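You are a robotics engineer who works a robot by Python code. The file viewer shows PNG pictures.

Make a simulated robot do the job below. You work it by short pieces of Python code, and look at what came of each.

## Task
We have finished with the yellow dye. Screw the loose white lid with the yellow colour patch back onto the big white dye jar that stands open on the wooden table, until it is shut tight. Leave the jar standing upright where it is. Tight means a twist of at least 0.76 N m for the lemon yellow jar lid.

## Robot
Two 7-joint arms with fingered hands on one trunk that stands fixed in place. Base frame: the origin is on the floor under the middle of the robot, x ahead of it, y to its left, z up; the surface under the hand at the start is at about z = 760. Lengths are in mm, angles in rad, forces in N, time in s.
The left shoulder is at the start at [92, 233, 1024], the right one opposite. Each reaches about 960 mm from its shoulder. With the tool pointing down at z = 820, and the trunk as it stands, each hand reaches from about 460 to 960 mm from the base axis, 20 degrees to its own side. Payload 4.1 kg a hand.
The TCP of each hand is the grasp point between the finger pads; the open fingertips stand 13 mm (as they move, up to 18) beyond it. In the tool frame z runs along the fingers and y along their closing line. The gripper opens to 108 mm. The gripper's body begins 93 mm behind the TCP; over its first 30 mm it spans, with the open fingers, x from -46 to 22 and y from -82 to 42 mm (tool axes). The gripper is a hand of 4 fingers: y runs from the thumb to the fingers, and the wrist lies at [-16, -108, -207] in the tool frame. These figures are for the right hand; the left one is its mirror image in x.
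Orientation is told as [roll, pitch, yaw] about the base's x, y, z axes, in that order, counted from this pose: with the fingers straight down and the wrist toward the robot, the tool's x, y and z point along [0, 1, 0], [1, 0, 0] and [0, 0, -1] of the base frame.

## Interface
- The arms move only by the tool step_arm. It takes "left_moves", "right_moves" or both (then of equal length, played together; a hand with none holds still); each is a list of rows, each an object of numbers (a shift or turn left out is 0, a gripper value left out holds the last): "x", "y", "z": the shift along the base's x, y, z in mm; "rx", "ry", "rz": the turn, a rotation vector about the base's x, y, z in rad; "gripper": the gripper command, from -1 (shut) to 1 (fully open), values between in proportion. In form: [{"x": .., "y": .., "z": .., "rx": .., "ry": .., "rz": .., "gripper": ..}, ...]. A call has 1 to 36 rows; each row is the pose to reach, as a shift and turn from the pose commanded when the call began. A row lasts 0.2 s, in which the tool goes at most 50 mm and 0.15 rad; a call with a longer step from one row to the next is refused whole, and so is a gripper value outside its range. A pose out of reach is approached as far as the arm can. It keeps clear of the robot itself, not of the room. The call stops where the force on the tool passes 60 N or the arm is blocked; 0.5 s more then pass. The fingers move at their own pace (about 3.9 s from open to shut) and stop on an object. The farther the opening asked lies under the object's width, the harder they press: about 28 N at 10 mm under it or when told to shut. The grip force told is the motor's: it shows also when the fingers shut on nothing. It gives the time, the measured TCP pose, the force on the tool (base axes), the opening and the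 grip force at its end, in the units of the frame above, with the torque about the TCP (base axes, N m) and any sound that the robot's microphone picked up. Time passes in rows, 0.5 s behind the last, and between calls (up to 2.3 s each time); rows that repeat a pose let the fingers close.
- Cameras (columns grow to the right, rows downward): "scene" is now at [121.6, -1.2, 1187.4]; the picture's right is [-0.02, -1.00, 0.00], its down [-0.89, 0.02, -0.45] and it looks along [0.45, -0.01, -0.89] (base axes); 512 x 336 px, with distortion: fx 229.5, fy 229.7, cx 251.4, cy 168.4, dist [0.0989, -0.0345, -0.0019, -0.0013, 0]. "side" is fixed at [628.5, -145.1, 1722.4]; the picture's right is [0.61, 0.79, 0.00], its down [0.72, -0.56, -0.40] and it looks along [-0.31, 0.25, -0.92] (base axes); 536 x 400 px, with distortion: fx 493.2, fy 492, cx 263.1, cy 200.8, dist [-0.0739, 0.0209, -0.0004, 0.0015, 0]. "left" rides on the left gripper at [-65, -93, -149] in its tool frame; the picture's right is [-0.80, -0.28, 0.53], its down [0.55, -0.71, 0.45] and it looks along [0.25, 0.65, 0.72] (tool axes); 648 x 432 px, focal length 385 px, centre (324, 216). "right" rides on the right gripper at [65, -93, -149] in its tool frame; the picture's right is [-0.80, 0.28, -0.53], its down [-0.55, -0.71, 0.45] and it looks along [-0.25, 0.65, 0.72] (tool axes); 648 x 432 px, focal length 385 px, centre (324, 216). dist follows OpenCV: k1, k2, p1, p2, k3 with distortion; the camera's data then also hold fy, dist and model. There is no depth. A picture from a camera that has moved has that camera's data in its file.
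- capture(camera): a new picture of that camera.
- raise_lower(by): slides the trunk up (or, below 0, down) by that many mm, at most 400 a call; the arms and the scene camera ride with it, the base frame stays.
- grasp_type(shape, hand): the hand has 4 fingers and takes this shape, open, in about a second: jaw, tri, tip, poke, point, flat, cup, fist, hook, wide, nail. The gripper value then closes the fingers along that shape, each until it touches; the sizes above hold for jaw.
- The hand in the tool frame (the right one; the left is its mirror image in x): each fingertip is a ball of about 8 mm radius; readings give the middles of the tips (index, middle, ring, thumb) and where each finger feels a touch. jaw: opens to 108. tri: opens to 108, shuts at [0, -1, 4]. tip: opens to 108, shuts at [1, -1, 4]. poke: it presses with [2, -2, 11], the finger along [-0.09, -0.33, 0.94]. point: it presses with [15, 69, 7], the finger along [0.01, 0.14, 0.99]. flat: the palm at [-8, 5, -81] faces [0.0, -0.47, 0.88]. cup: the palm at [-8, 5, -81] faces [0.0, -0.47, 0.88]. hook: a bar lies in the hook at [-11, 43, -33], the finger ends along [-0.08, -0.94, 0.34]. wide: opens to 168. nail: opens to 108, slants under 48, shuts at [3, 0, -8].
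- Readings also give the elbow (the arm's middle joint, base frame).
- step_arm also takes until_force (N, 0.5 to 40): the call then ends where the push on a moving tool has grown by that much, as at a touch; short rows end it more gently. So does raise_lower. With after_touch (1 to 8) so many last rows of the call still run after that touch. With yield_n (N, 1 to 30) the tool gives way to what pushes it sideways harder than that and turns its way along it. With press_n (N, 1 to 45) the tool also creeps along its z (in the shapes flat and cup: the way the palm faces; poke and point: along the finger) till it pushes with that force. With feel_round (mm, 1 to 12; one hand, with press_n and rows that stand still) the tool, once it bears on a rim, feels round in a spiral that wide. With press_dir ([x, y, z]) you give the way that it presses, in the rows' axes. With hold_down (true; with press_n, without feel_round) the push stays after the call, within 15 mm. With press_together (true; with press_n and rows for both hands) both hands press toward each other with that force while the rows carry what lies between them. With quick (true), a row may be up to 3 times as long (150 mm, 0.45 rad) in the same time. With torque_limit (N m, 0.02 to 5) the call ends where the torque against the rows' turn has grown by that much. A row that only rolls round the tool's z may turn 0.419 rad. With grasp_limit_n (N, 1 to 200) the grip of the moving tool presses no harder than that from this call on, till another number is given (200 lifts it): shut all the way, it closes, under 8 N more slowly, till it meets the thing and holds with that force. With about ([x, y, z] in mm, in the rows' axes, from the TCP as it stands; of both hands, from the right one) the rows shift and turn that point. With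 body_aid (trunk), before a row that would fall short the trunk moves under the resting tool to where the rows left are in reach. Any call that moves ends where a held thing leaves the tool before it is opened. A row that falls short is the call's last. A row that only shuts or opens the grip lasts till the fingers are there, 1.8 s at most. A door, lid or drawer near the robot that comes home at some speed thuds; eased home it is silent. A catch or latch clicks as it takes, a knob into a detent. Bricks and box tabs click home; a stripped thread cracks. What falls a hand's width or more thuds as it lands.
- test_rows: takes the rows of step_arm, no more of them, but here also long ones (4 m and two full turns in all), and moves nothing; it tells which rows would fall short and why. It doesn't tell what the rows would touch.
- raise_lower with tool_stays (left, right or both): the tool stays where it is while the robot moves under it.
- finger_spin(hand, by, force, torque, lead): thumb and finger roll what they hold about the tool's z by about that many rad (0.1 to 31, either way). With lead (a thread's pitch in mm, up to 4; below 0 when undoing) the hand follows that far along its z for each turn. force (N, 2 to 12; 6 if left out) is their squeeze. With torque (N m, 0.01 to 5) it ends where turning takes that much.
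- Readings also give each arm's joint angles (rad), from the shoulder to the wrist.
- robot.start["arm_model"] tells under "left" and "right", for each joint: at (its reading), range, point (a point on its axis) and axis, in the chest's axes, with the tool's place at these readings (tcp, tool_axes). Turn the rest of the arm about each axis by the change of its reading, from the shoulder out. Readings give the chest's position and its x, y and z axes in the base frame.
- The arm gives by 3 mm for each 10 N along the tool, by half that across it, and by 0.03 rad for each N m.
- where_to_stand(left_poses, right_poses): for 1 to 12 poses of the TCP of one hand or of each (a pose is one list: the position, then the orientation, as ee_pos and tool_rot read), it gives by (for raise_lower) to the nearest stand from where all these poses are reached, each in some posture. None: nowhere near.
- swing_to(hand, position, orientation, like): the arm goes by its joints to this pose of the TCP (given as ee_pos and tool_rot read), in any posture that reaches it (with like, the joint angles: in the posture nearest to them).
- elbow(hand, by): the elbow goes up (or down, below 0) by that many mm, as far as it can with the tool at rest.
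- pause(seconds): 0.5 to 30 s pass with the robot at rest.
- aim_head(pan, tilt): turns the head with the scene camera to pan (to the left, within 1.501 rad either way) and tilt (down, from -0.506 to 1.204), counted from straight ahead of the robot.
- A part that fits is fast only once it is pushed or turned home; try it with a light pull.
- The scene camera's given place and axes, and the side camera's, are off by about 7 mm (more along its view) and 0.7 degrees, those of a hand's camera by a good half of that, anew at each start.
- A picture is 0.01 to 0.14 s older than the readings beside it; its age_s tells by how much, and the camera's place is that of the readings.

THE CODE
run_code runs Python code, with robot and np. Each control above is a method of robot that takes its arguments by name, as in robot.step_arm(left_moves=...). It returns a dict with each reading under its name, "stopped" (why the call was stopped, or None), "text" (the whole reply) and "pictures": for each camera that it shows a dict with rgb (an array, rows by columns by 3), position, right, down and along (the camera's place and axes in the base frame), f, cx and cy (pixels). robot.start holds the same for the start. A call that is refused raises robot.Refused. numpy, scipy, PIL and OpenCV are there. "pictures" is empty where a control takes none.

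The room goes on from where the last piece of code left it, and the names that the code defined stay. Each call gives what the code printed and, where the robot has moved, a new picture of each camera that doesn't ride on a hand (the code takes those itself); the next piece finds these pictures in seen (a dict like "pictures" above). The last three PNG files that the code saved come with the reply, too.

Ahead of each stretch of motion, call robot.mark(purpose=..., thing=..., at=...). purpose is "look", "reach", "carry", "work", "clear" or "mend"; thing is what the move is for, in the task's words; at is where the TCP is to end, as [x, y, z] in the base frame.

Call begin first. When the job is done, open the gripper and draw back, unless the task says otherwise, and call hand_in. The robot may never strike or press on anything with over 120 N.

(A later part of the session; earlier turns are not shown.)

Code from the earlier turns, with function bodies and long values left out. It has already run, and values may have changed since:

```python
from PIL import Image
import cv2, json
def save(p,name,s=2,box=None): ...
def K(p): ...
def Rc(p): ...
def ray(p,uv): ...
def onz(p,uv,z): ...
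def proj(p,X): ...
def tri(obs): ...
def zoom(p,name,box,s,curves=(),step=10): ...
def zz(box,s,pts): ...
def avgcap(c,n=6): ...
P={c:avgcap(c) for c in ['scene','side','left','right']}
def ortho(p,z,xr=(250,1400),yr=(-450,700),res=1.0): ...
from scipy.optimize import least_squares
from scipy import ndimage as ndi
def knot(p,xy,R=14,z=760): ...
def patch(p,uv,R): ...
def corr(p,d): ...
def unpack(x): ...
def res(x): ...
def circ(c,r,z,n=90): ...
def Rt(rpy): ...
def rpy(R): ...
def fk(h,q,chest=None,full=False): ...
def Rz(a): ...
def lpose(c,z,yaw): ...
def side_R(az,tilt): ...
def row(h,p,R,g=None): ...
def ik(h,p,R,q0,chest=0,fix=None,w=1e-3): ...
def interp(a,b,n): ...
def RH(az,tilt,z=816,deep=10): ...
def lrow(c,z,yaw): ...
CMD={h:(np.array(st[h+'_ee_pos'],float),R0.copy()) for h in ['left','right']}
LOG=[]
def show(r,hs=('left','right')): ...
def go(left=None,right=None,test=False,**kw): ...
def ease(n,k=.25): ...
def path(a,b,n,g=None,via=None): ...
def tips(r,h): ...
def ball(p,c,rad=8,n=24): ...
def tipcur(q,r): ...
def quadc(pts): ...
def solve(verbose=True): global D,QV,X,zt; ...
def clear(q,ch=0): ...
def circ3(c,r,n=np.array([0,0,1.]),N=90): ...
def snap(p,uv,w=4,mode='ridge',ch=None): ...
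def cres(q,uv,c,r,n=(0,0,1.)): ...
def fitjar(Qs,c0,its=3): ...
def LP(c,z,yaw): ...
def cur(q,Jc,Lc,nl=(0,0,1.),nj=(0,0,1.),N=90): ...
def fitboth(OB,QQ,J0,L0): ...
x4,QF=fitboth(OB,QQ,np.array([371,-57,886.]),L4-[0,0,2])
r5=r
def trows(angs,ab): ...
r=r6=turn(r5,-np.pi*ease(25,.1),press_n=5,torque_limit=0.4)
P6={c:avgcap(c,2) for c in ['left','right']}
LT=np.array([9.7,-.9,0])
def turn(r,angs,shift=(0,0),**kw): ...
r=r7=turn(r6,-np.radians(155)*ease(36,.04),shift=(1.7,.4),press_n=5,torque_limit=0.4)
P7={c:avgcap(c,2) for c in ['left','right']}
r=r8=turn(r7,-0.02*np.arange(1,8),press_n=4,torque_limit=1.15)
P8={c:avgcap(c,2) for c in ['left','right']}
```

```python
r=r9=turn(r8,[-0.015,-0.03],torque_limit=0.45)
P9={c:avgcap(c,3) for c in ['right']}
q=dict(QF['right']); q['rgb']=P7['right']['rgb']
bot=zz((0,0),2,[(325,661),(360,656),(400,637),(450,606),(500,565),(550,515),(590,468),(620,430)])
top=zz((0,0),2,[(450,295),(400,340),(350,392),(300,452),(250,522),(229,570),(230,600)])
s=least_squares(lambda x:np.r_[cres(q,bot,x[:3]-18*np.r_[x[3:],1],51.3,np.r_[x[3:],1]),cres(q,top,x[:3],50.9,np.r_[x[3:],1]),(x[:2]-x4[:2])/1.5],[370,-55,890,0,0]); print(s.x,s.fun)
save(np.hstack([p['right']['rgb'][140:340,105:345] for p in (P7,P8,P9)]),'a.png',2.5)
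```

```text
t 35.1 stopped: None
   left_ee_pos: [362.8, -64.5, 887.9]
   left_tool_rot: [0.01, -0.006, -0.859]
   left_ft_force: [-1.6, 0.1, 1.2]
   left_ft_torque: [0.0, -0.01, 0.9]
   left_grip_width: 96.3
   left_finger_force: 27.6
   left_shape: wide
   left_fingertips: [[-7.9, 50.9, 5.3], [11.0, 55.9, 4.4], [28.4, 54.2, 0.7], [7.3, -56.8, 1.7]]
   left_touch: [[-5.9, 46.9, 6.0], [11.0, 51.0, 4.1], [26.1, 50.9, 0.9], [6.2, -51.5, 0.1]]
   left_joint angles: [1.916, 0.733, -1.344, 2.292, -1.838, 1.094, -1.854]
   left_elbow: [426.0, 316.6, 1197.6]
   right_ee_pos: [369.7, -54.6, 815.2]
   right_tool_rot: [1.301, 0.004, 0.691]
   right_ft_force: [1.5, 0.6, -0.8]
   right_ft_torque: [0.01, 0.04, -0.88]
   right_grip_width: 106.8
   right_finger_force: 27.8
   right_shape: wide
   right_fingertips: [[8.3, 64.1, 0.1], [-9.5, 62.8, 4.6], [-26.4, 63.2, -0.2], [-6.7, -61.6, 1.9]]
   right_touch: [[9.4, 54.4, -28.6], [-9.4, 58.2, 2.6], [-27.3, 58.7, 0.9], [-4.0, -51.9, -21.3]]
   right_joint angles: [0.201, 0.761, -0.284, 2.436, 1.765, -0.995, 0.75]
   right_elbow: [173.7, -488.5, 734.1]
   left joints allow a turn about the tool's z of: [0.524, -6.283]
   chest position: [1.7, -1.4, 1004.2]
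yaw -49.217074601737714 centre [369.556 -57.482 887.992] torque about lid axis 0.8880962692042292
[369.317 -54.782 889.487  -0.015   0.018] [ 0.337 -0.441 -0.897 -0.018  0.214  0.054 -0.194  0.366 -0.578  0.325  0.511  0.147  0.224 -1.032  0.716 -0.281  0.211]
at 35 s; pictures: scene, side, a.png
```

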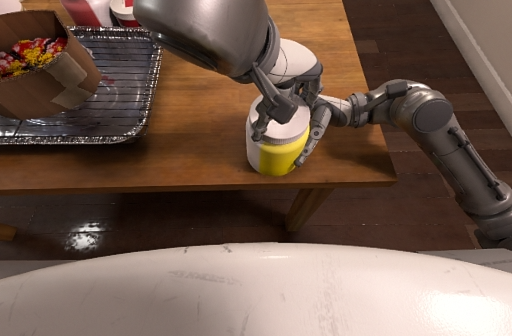

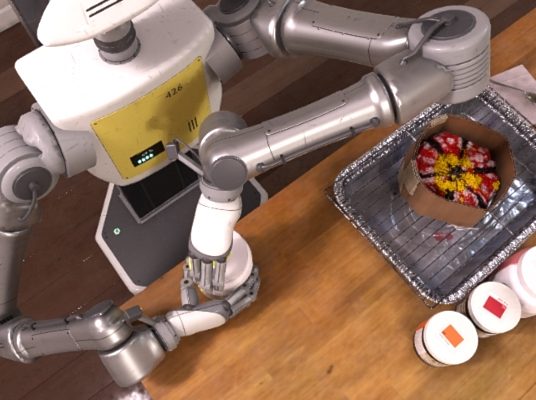

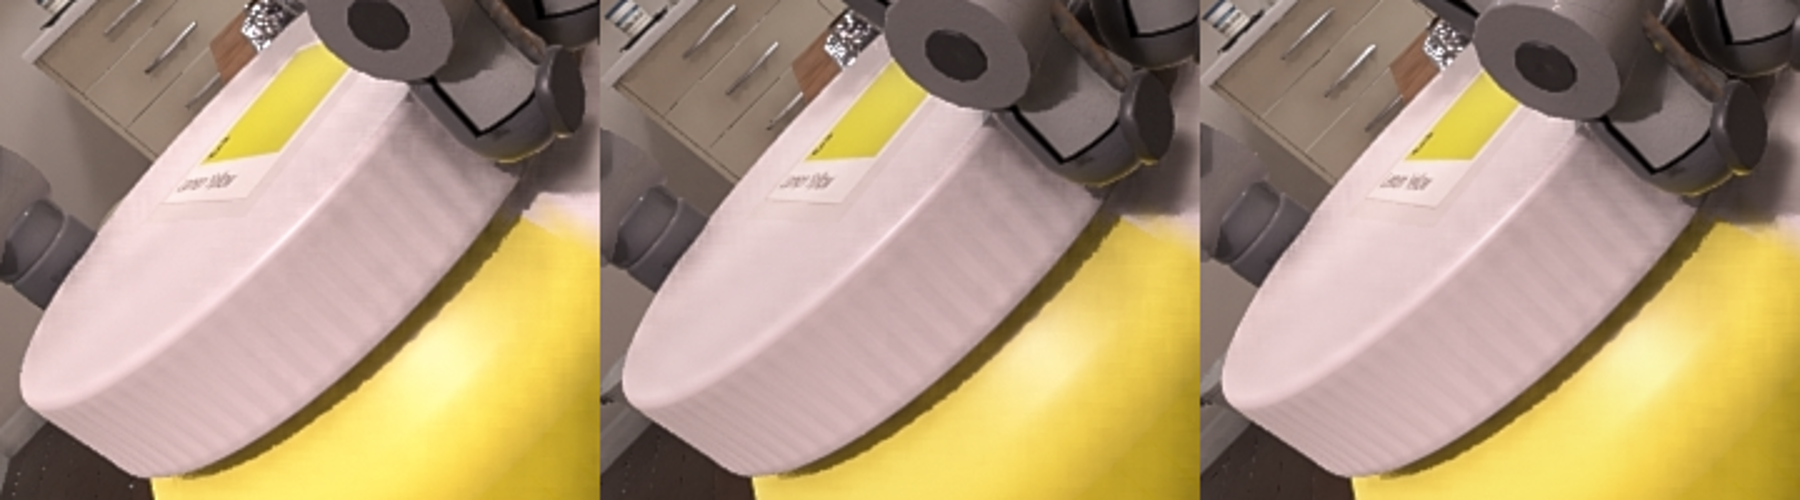

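```python
q=dict(QF['right'])
ims=[];ims2=[]
for p in (P6,P7,P8,P9):
    q['rgb']=p['right']['rgb']
    ims.append(ortho(q,889.5,(315,425),(-110,0),.25))
    th=np.radians(np.arange(-130,-30,.1)); rr=np.arange(50,59,.05)
    T,Rr_=np.meshgrid(th,rr); Z=868-(Rr_-49)*1.2
    uv=proj(q,np.c_[(x4[0]+Rr_*np.cos(T)).ravel(),(x4[1]+Rr_*np.sin(T)).ravel(),Z.ravel()]).astype(np.float32)
    u=cv2.remap(q['rgb'],uv[:,0].reshape(T.shape),uv[:,1].reshape(T.shape),cv2.INTER_LINEAR); ims2.append(u)
    a=u[60:140].astype(float); ratio=(a[...,2]/a[...,0]).mean(0); i=np.argmax(ratio>.68)
    # direction of the label's long edges
    o=ims[-1].astype(float); b=ndi.gaussian_filter(o[...,2]/o[...,0],2); gy,gx=np.gradient(b); m=np.zeros_like(b,bool); m[120:300,180:330]=True; m&=(b>.45)&(b<.8)
    w=np.hypot(gx,gy)[m]**2; ang=np.degrees(np.angle((w*np.exp(4j*np.arctan2(gy,gx)[m])).sum())/4)
    print('jar mark',np.degrees(th[i]).round(1),'label',ang.round(1))
Image.fromarray(np.hstack(ims[1:])).save('a.png'); Image.fromarray(np.vstack(ims2)).save('b.png')
P9['left']=avgcap('left',2)
save(np.hstack([p['left']['rgb'][190:400,250:440] for p in (P7,P8,P9)]),'c.png',3)
```

```text
jar mark -67.3 label -2.9
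code31:13: RuntimeWarning: invalid value encountered in divide
  o=ims[-1].astype(float); b=ndi.gaussian_filter(o[...,2]/o[...,0],2); gy,gx=np.gradient(b); m=np.zeros_like(b,bool); m[120:300,180:330]=True; m&=(b>.45)&(b<.8)
jar mark -66.9 label -17.6
jar mark -67.1 label -14.2
jar mark -67.1 label -13.0
at 35 s; pictures: a.png, b.png, c.png
```

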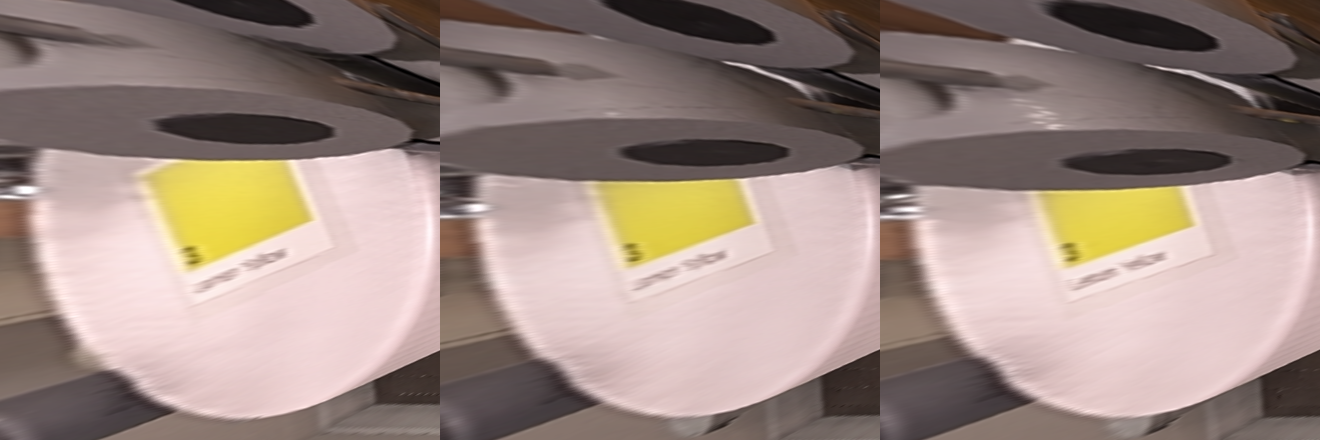

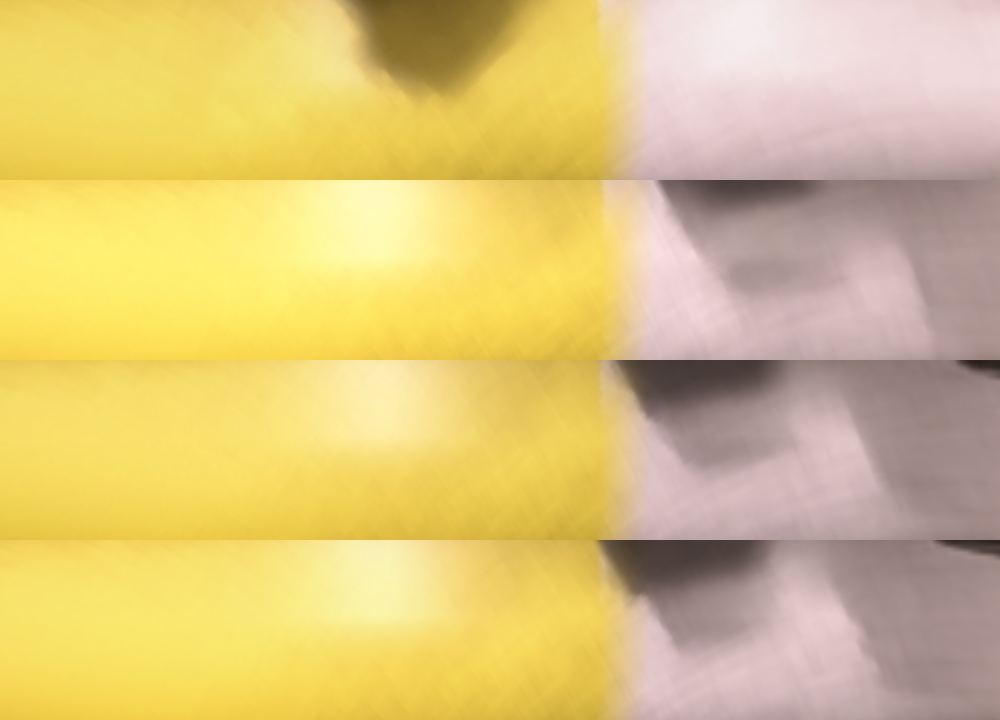

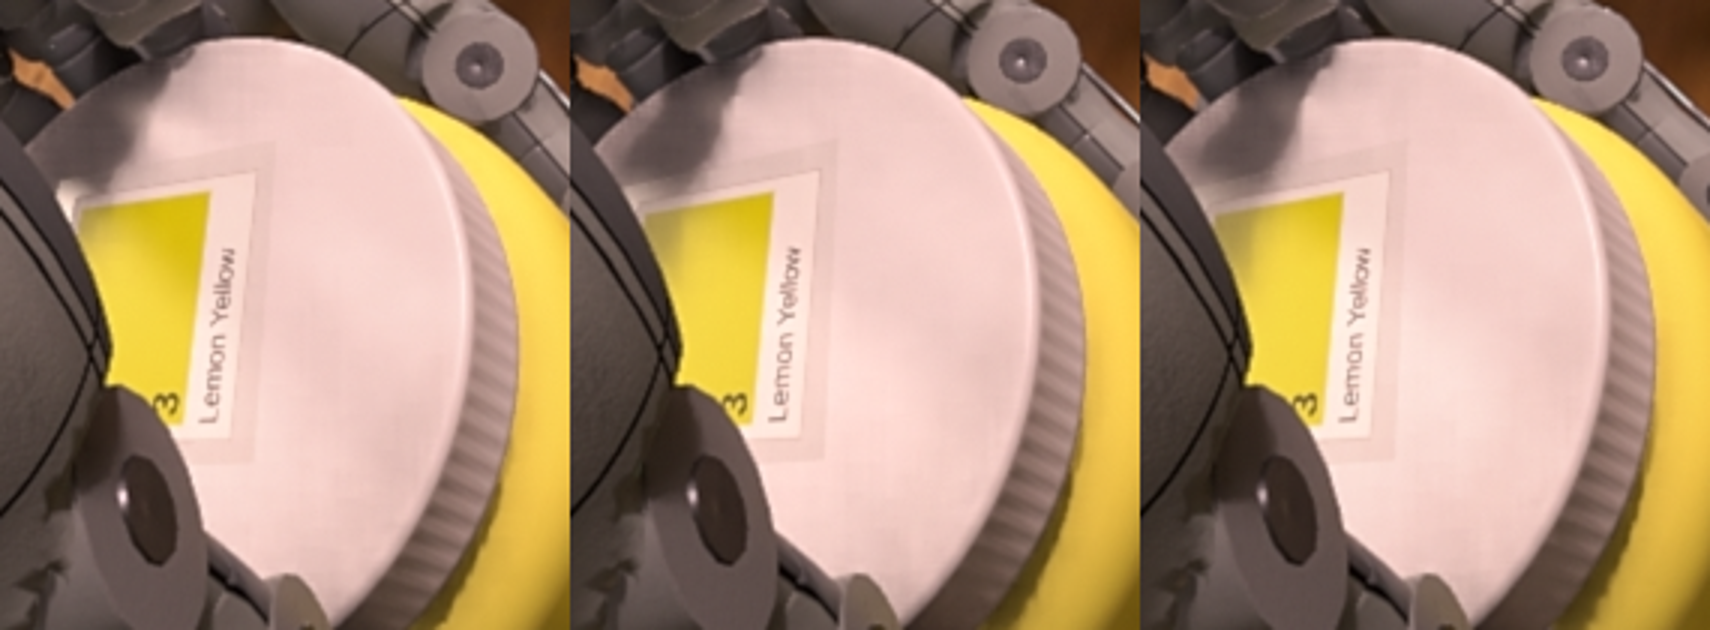

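```python
print('shut big jar lid top',tri([(QV['left1'],zz((0,0),2,(529,179))),(QV['left2'],zz((0,0),2,(405,45))),(QV['right1'],zz((0,0),2,(666,73)))]))
q=dict(QF['right']); q['rgb']=P9['right']['rgb']
x=np.array([369.5,-55,889.5,0,0])
for it in range(3):
    n=np.r_[x[3:],1]
    ut=proj(q,circ3(x[:3],50.9,n,120)); ub=proj(q,circ3(x[:3]-18*n,51.3,n,120))
    st_,g1=snap(q,ut,4,'edge'); sb,g2=snap(q,ub,4,'edge',ch=2)
    wt=circ3(x[:3],50.9,n,120); far=(wt[:,1]>x[1]-12)
    mt=far&(ut[:,0]<210)&(g1>6); mb=(~far)&(ub[:,0]>165)&(ub[:,0]<295)&(g2>6)
    s=least_squares(lambda x:np.r_[cres(q,sb[mb],x[:3]-18*np.r_[x[3:],1],51.3,np.r_[x[3:],1]),cres(q,st_[mt],x[:3],50.3,np.r_[x[3:],1]),(x[:2]-x4[:2])/.5],x,loss='soft_l1'); x=s.x
print(x,np.abs(s.fun).mean(),mt.sum(),mb.sum())
zoom(q,'a.png',(100,120,370,350),4,[(proj(q,circ3([x4[0],x4[1],889.3],50.5)),'blue'),(proj(q,circ3([x4[0],x4[1],871.3],51.3)),'lime')],step=20)
```

```text
shut big jar lid top (array([767.107, 365.776, 892.376]), [np.float64(0.6), np.float64(1.0), np.float64(0.9)])
[369.737 -55.138 889.634  -0.016   0.012] 0.21257706173028318 37 24
at 35 s; pictures: a.png
```

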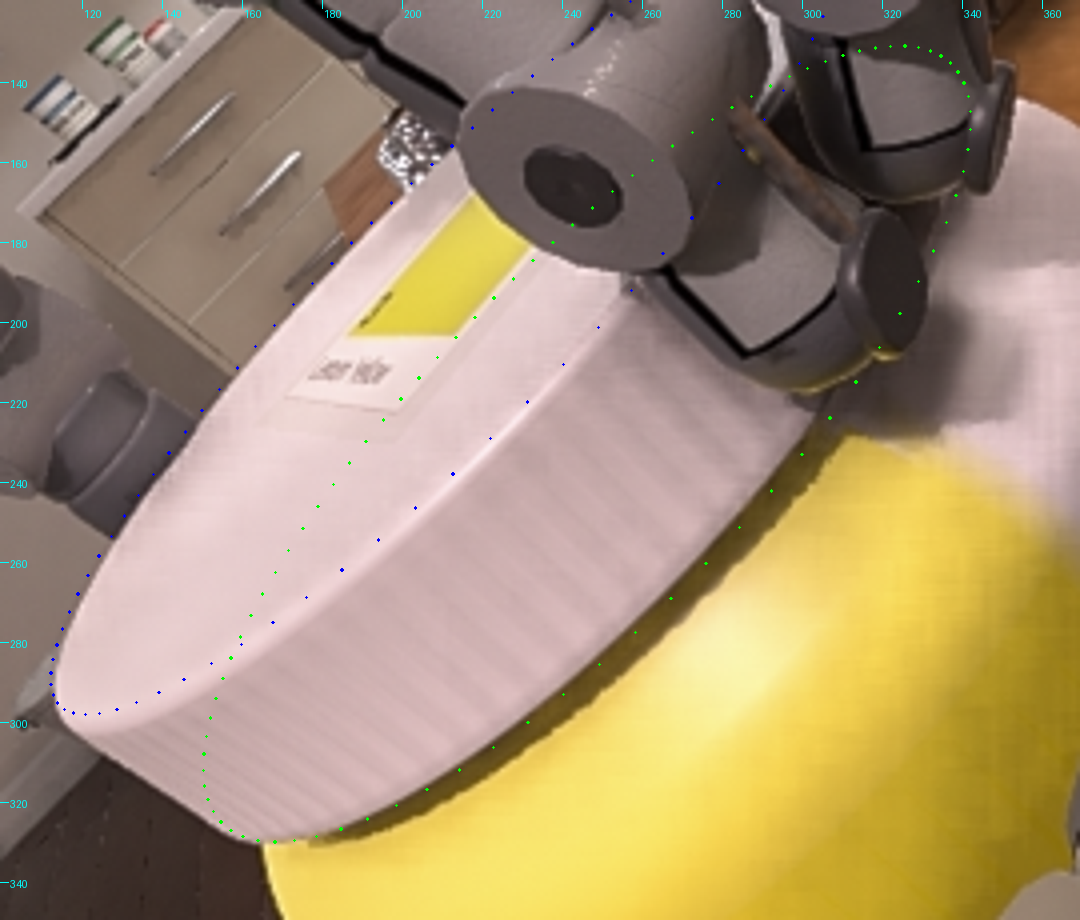

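```python
r=r10=turn(r9,[-0.02,-0.04,-0.06,-0.08],torque_limit=0.4)
```

```text
t 36.4 stopped: None
   left_ee_pos: [362.2, -61.9, 887.9]
   left_tool_rot: [0.004, -0.012, -0.936]
   left_ft_force: [1.0, 0.4, 2.1]
   left_ft_torque: [0.01, -0.03, 1.11]
   left_grip_width: 94.9
   left_finger_force: 27.8
   left_shape: wide
   left_fingertips: [[-7.9, 50.9, 5.3], [11.0, 55.9, 4.4], [28.4, 54.2, 0.7], [7.3, -56.8, 1.7]]
   left_touch: [[-6.3, 46.2, 2.6], [9.8, 51.4, 2.9], [26.3, 50.7, 0.8], [6.0, -50.8, 0.5]]
   left_joint angles: [1.894, 0.759, -1.342, 2.29, -1.824, 1.04, -1.957]
   left_elbow: [426.5, 330.0, 1186.6]
   right_ee_pos: [369.6, -54.8, 815.2]
   right_tool_rot: [1.299, 0.004, 0.686]
   right_ft_force: [-1.1, -0.1, 0.0]
   right_ft_torque: [0.05, 0.07, -1.08]
   right_grip_width: 106.8
   right_finger_force: 28.2
   right_shape: wide
   right_fingertips: [[8.9, 65.0, 1.0], [-9.3, 63.3, 3.9], [-27.4, 63.8, -1.0], [-6.7, -61.0, 1.1]]
   right_touch: [[10.5, 54.1, -29.3], [-8.4, 59.4, 2.9], [-27.4, 58.8, 0.3], [-3.9, -51.4, -20.5]]
   right_joint angles: [0.195, 0.761, -0.284, 2.44, 1.758, -0.99, 0.754]
   right_elbow: [169.0, -493.5, 734.8]
   left joints allow a turn about the tool's z of: [0.524, -6.283]
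   chest position: [1.9, -1.4, 1004.2]
yaw -53.628849624245056 centre [369.476 -55.423 887.928] torque about lid axis 1.1135666392408055
at 36 s; pictures: scene, side
```

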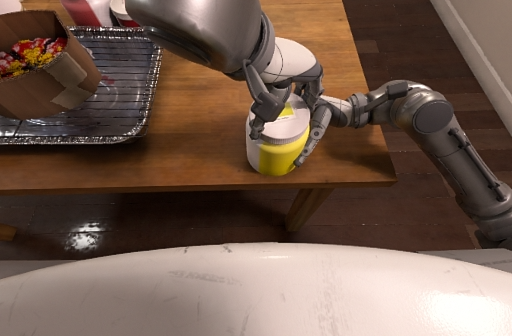

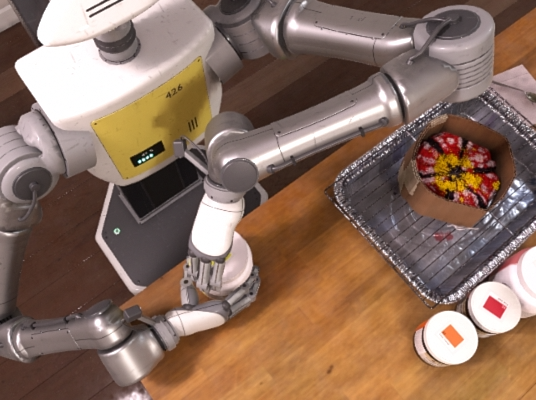

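```python
p0,Rr=CMD['left']; lend=(p0+[25,110,130],Rr)
robot.mark(purpose='clear',thing='white lid and big white dye jar',at=[float(v) for v in lend[0]])
r=robot.step_arm(left_moves=[dict(gripper=.5)]); print(r['left_grip_width'],r.get('left_touch'),r['left_ft_torque'],r['stopped'])
if r['left_grip_width']>112:
    n=9
    lp=path(CMD['left'],lend,n,.5,via=p0+[0,0,110]); rp=[(*CMD['right'],.9)]*n
    t=go(lp,rp,test=True); print(t.split('\n')[0])
    if t.startswith('every'):
        r=go(lp,rp); show(r)
        save(avgcap('right',1),'r.png',1.5)
```

```text
125.3 None [0.0, -0.01, 0.01] None
every row is in reach
t 41.3 stopped: None
   left_ee_pos: [384.2, 48.8, 1016.2]
   left_tool_rot: [0.003, -0.01, -0.972]
   left_ft_force: [0.3, 0.2, 0.0]
   left_ft_torque: [-0.02, 0.02, 0.01]
   left_grip_width: 125.3
   left_finger_force: 0.0
   left_shape: wide
   left_fingertips: [[-8.2, 70.6, -1.9], [10.2, 70.4, -1.6], [27.8, 71.4, -4.7], [7.8, -70.5, -3.3]]
   left_joint angles: [1.855, 1.22, -1.138, 2.222, -1.304, 1.089, -2.58]
   left_elbow: [333.0, 480.0, 1196.0]
   right_ee_pos: [369.2, -54.2, 815.4]
   right_tool_rot: [1.297, 0.002, 0.717]
   right_ft_force: [-0.1, -0.3, -0.3]
   right_ft_torque: [-0.03, 0.03, -0.01]
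   right_grip_width: 159.1
   right_finger_force: 0.1
   right_shape: wide
   right_fingertips: [[8.7, 87.7, -14.2], [-9.5, 88.3, -15.1], [-26.9, 88.4, -17.6], [-10.4, -87.9, -14.2]]
   right_joint angles: [0.215, 0.759, -0.286, 2.421, 1.794, -1.014, 0.728]
   right_elbow: [179.7, -490.8, 733.7]
   left joints allow a turn about the tool's z of: [0.349, -6.283]
   right joints allow a turn about the tool's z of: [2.967, -3.665]
   chest position: [3.2, 0.8, 1006.0]
at 41 s; pictures: scene, side, r.png
```

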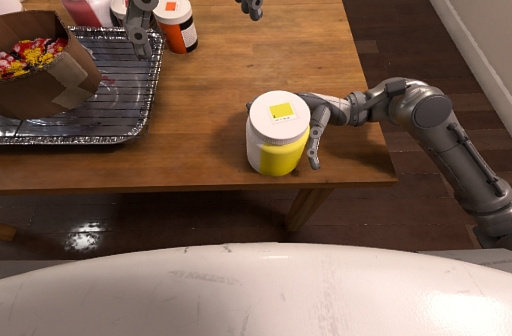

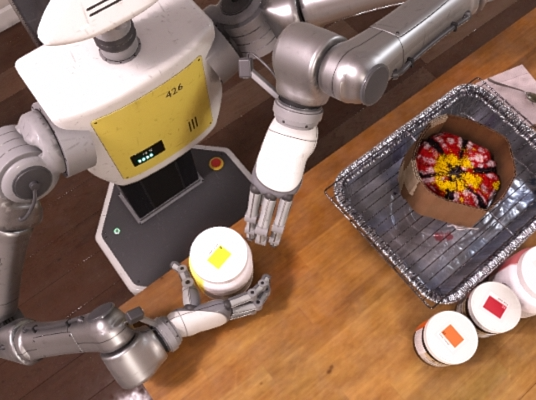

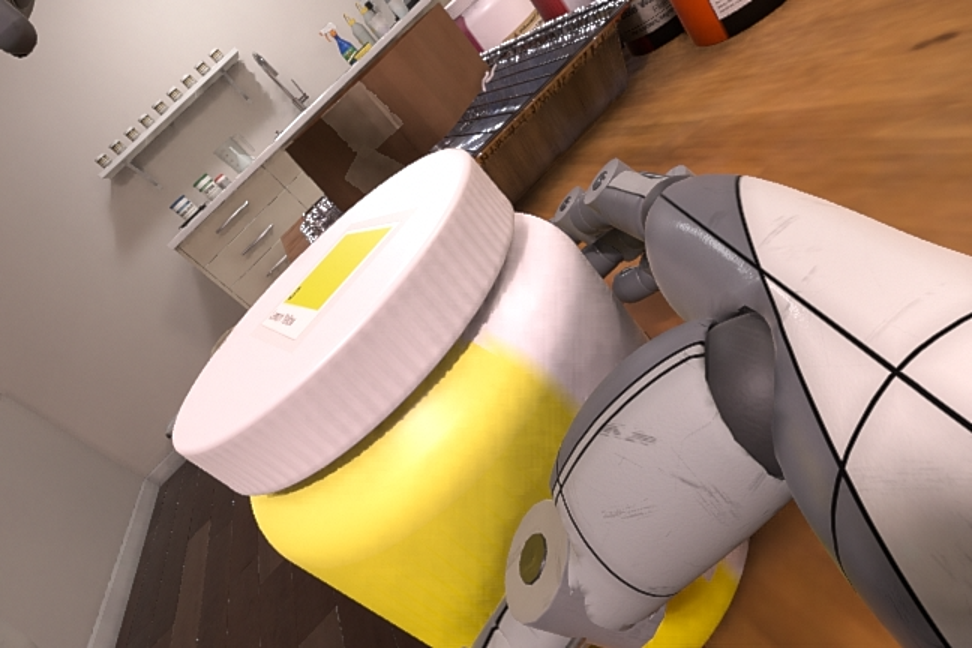

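```python
p0,Rr=CMD['right']; rend=(p0-Rr[:,2]*170+[0,0,70],Rr)
rp=path(CMD['right'],rend,8,None,via=p0-Rr[:,2]*110)
t=go(None,rp,test=True); print(t.split('\n')[0])
if t.startswith('every'):
    robot.mark(purpose='clear',thing='big white dye jar',at=[float(v) for v in rend[0]])
    r=go(None,rp); show(r,('right',))
    PE={c:avgcap(c,2) for c in ['scene','side','right']}
    save(PE['right'],'r.png',1.5); save(np.hstack([P['scene']['rgb'][:210,:400],PE['scene']['rgb'][:210,:400]]),'a.png',2.2); save(np.hstack([P['side']['rgb'],PE['side']['rgb']]),'b.png',1.6)
print([ln for l in LOG for ln in l['text'].split('\n') if 'sound' in ln.lower() or 'heard' in ln.lower()])
```

```text
every row is in reach
t 43.9 stopped: None
   right_ee_pos: [478.1, -175.6, 931.9]
   right_tool_rot: [1.296, 0.002, 0.718]
   right_ft_force: [-0.5, 0.2, 0.0]
   right_ft_torque: [-0.01, -0.01, 0.0]
   right_grip_width: 159.4
   right_finger_force: 0.0
   right_shape: wide
   right_fingertips: [[7.7, 87.1, -14.7], [-9.5, 88.3, -15.1], [-26.9, 88.4, -17.6], [-10.4, -87.9, -14.2]]
   right_joint angles: [0.471, 0.915, -0.003, 2.042, 2.227, -1.278, 0.654]
   right_elbow: [250.4, -526.9, 819.0]
   right joints allow a turn about the tool's z of: [2.618, -1.92]
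   chest position: [3.7, 0.5, 1006.0]
[]
at 44 s; pictures: scene, side, r.png, a.png, b.png
```

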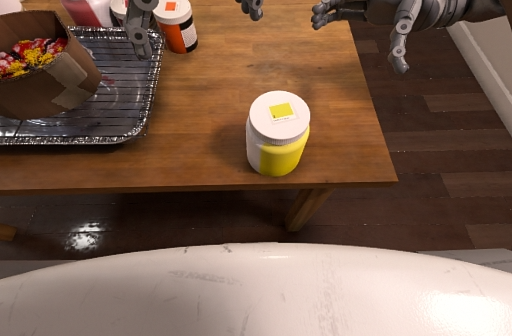

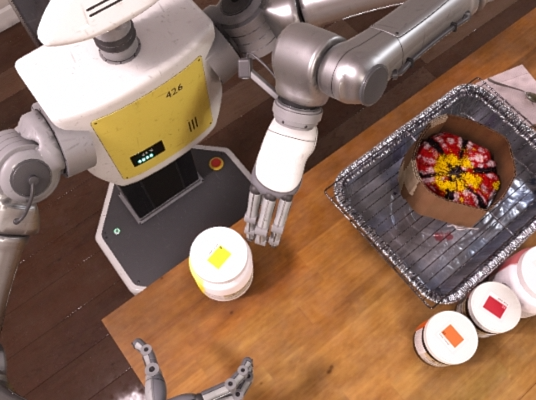

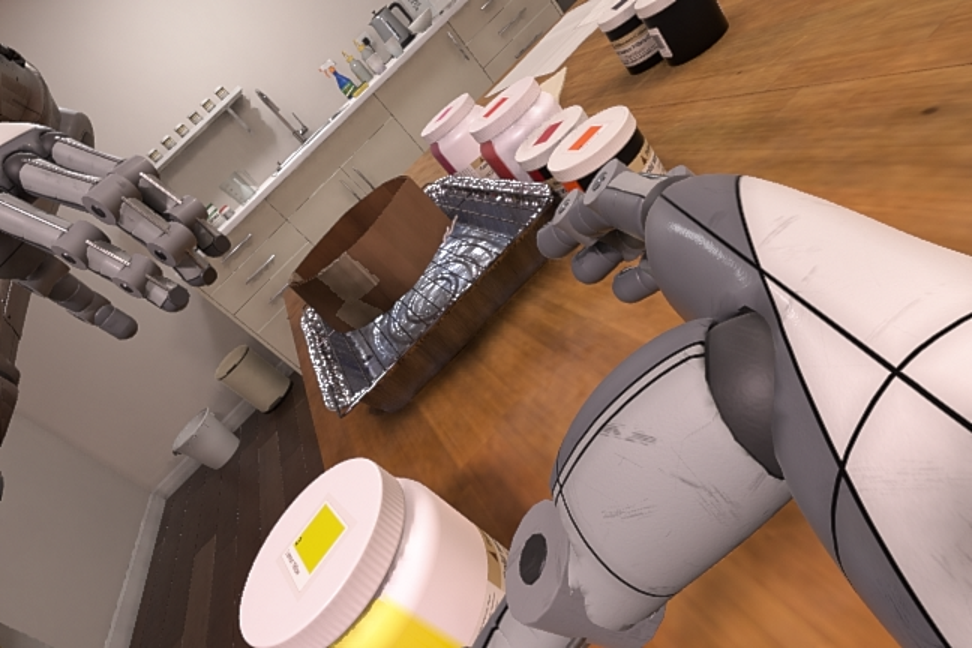

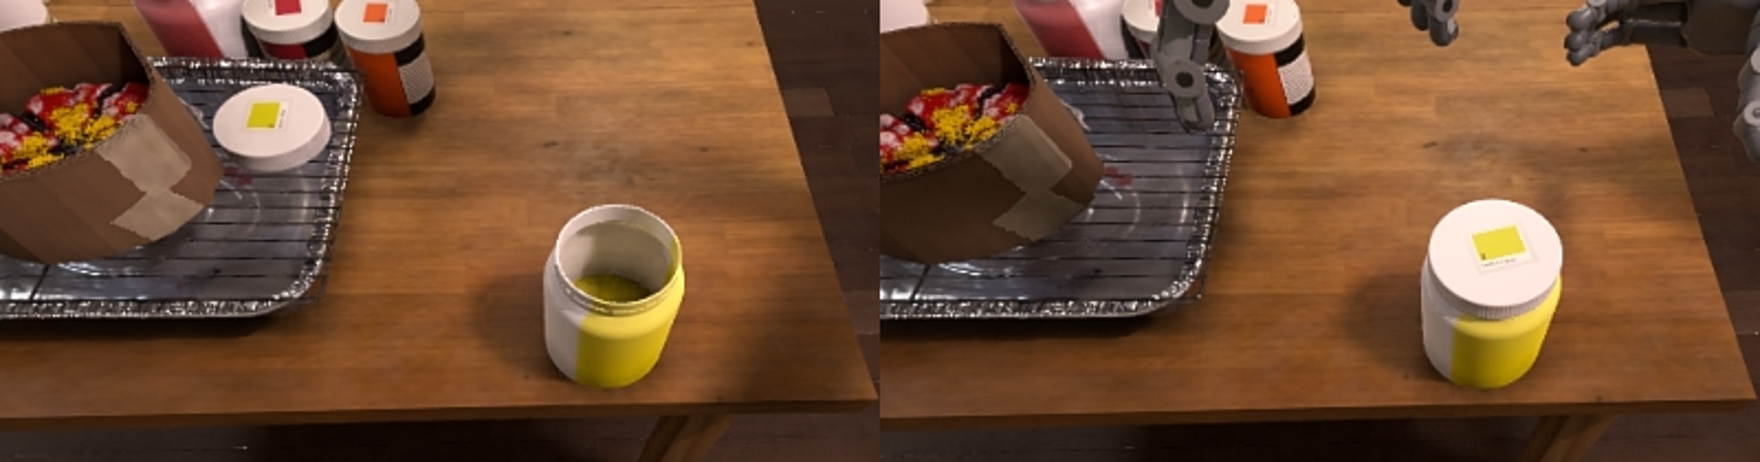

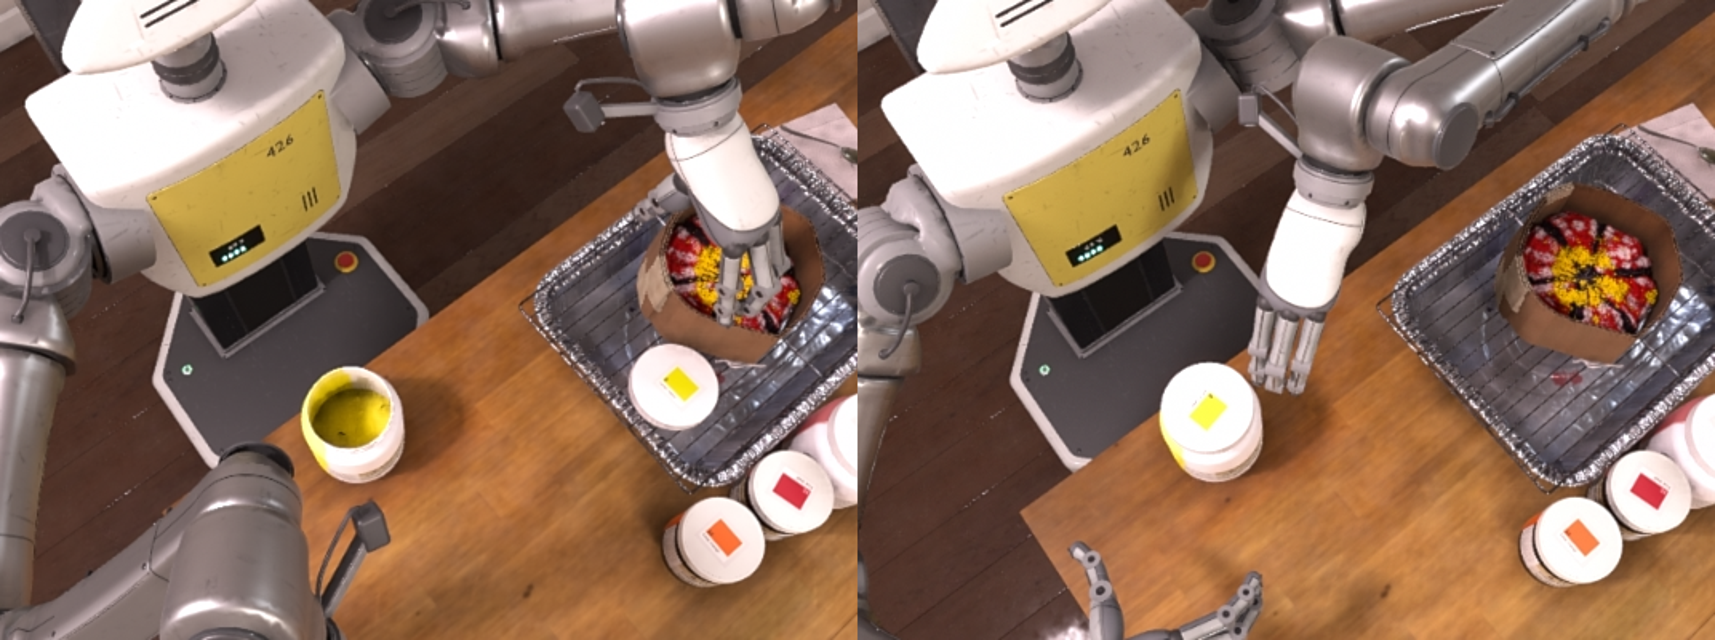

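Request:
hand_in()

```text
Handed in.
```

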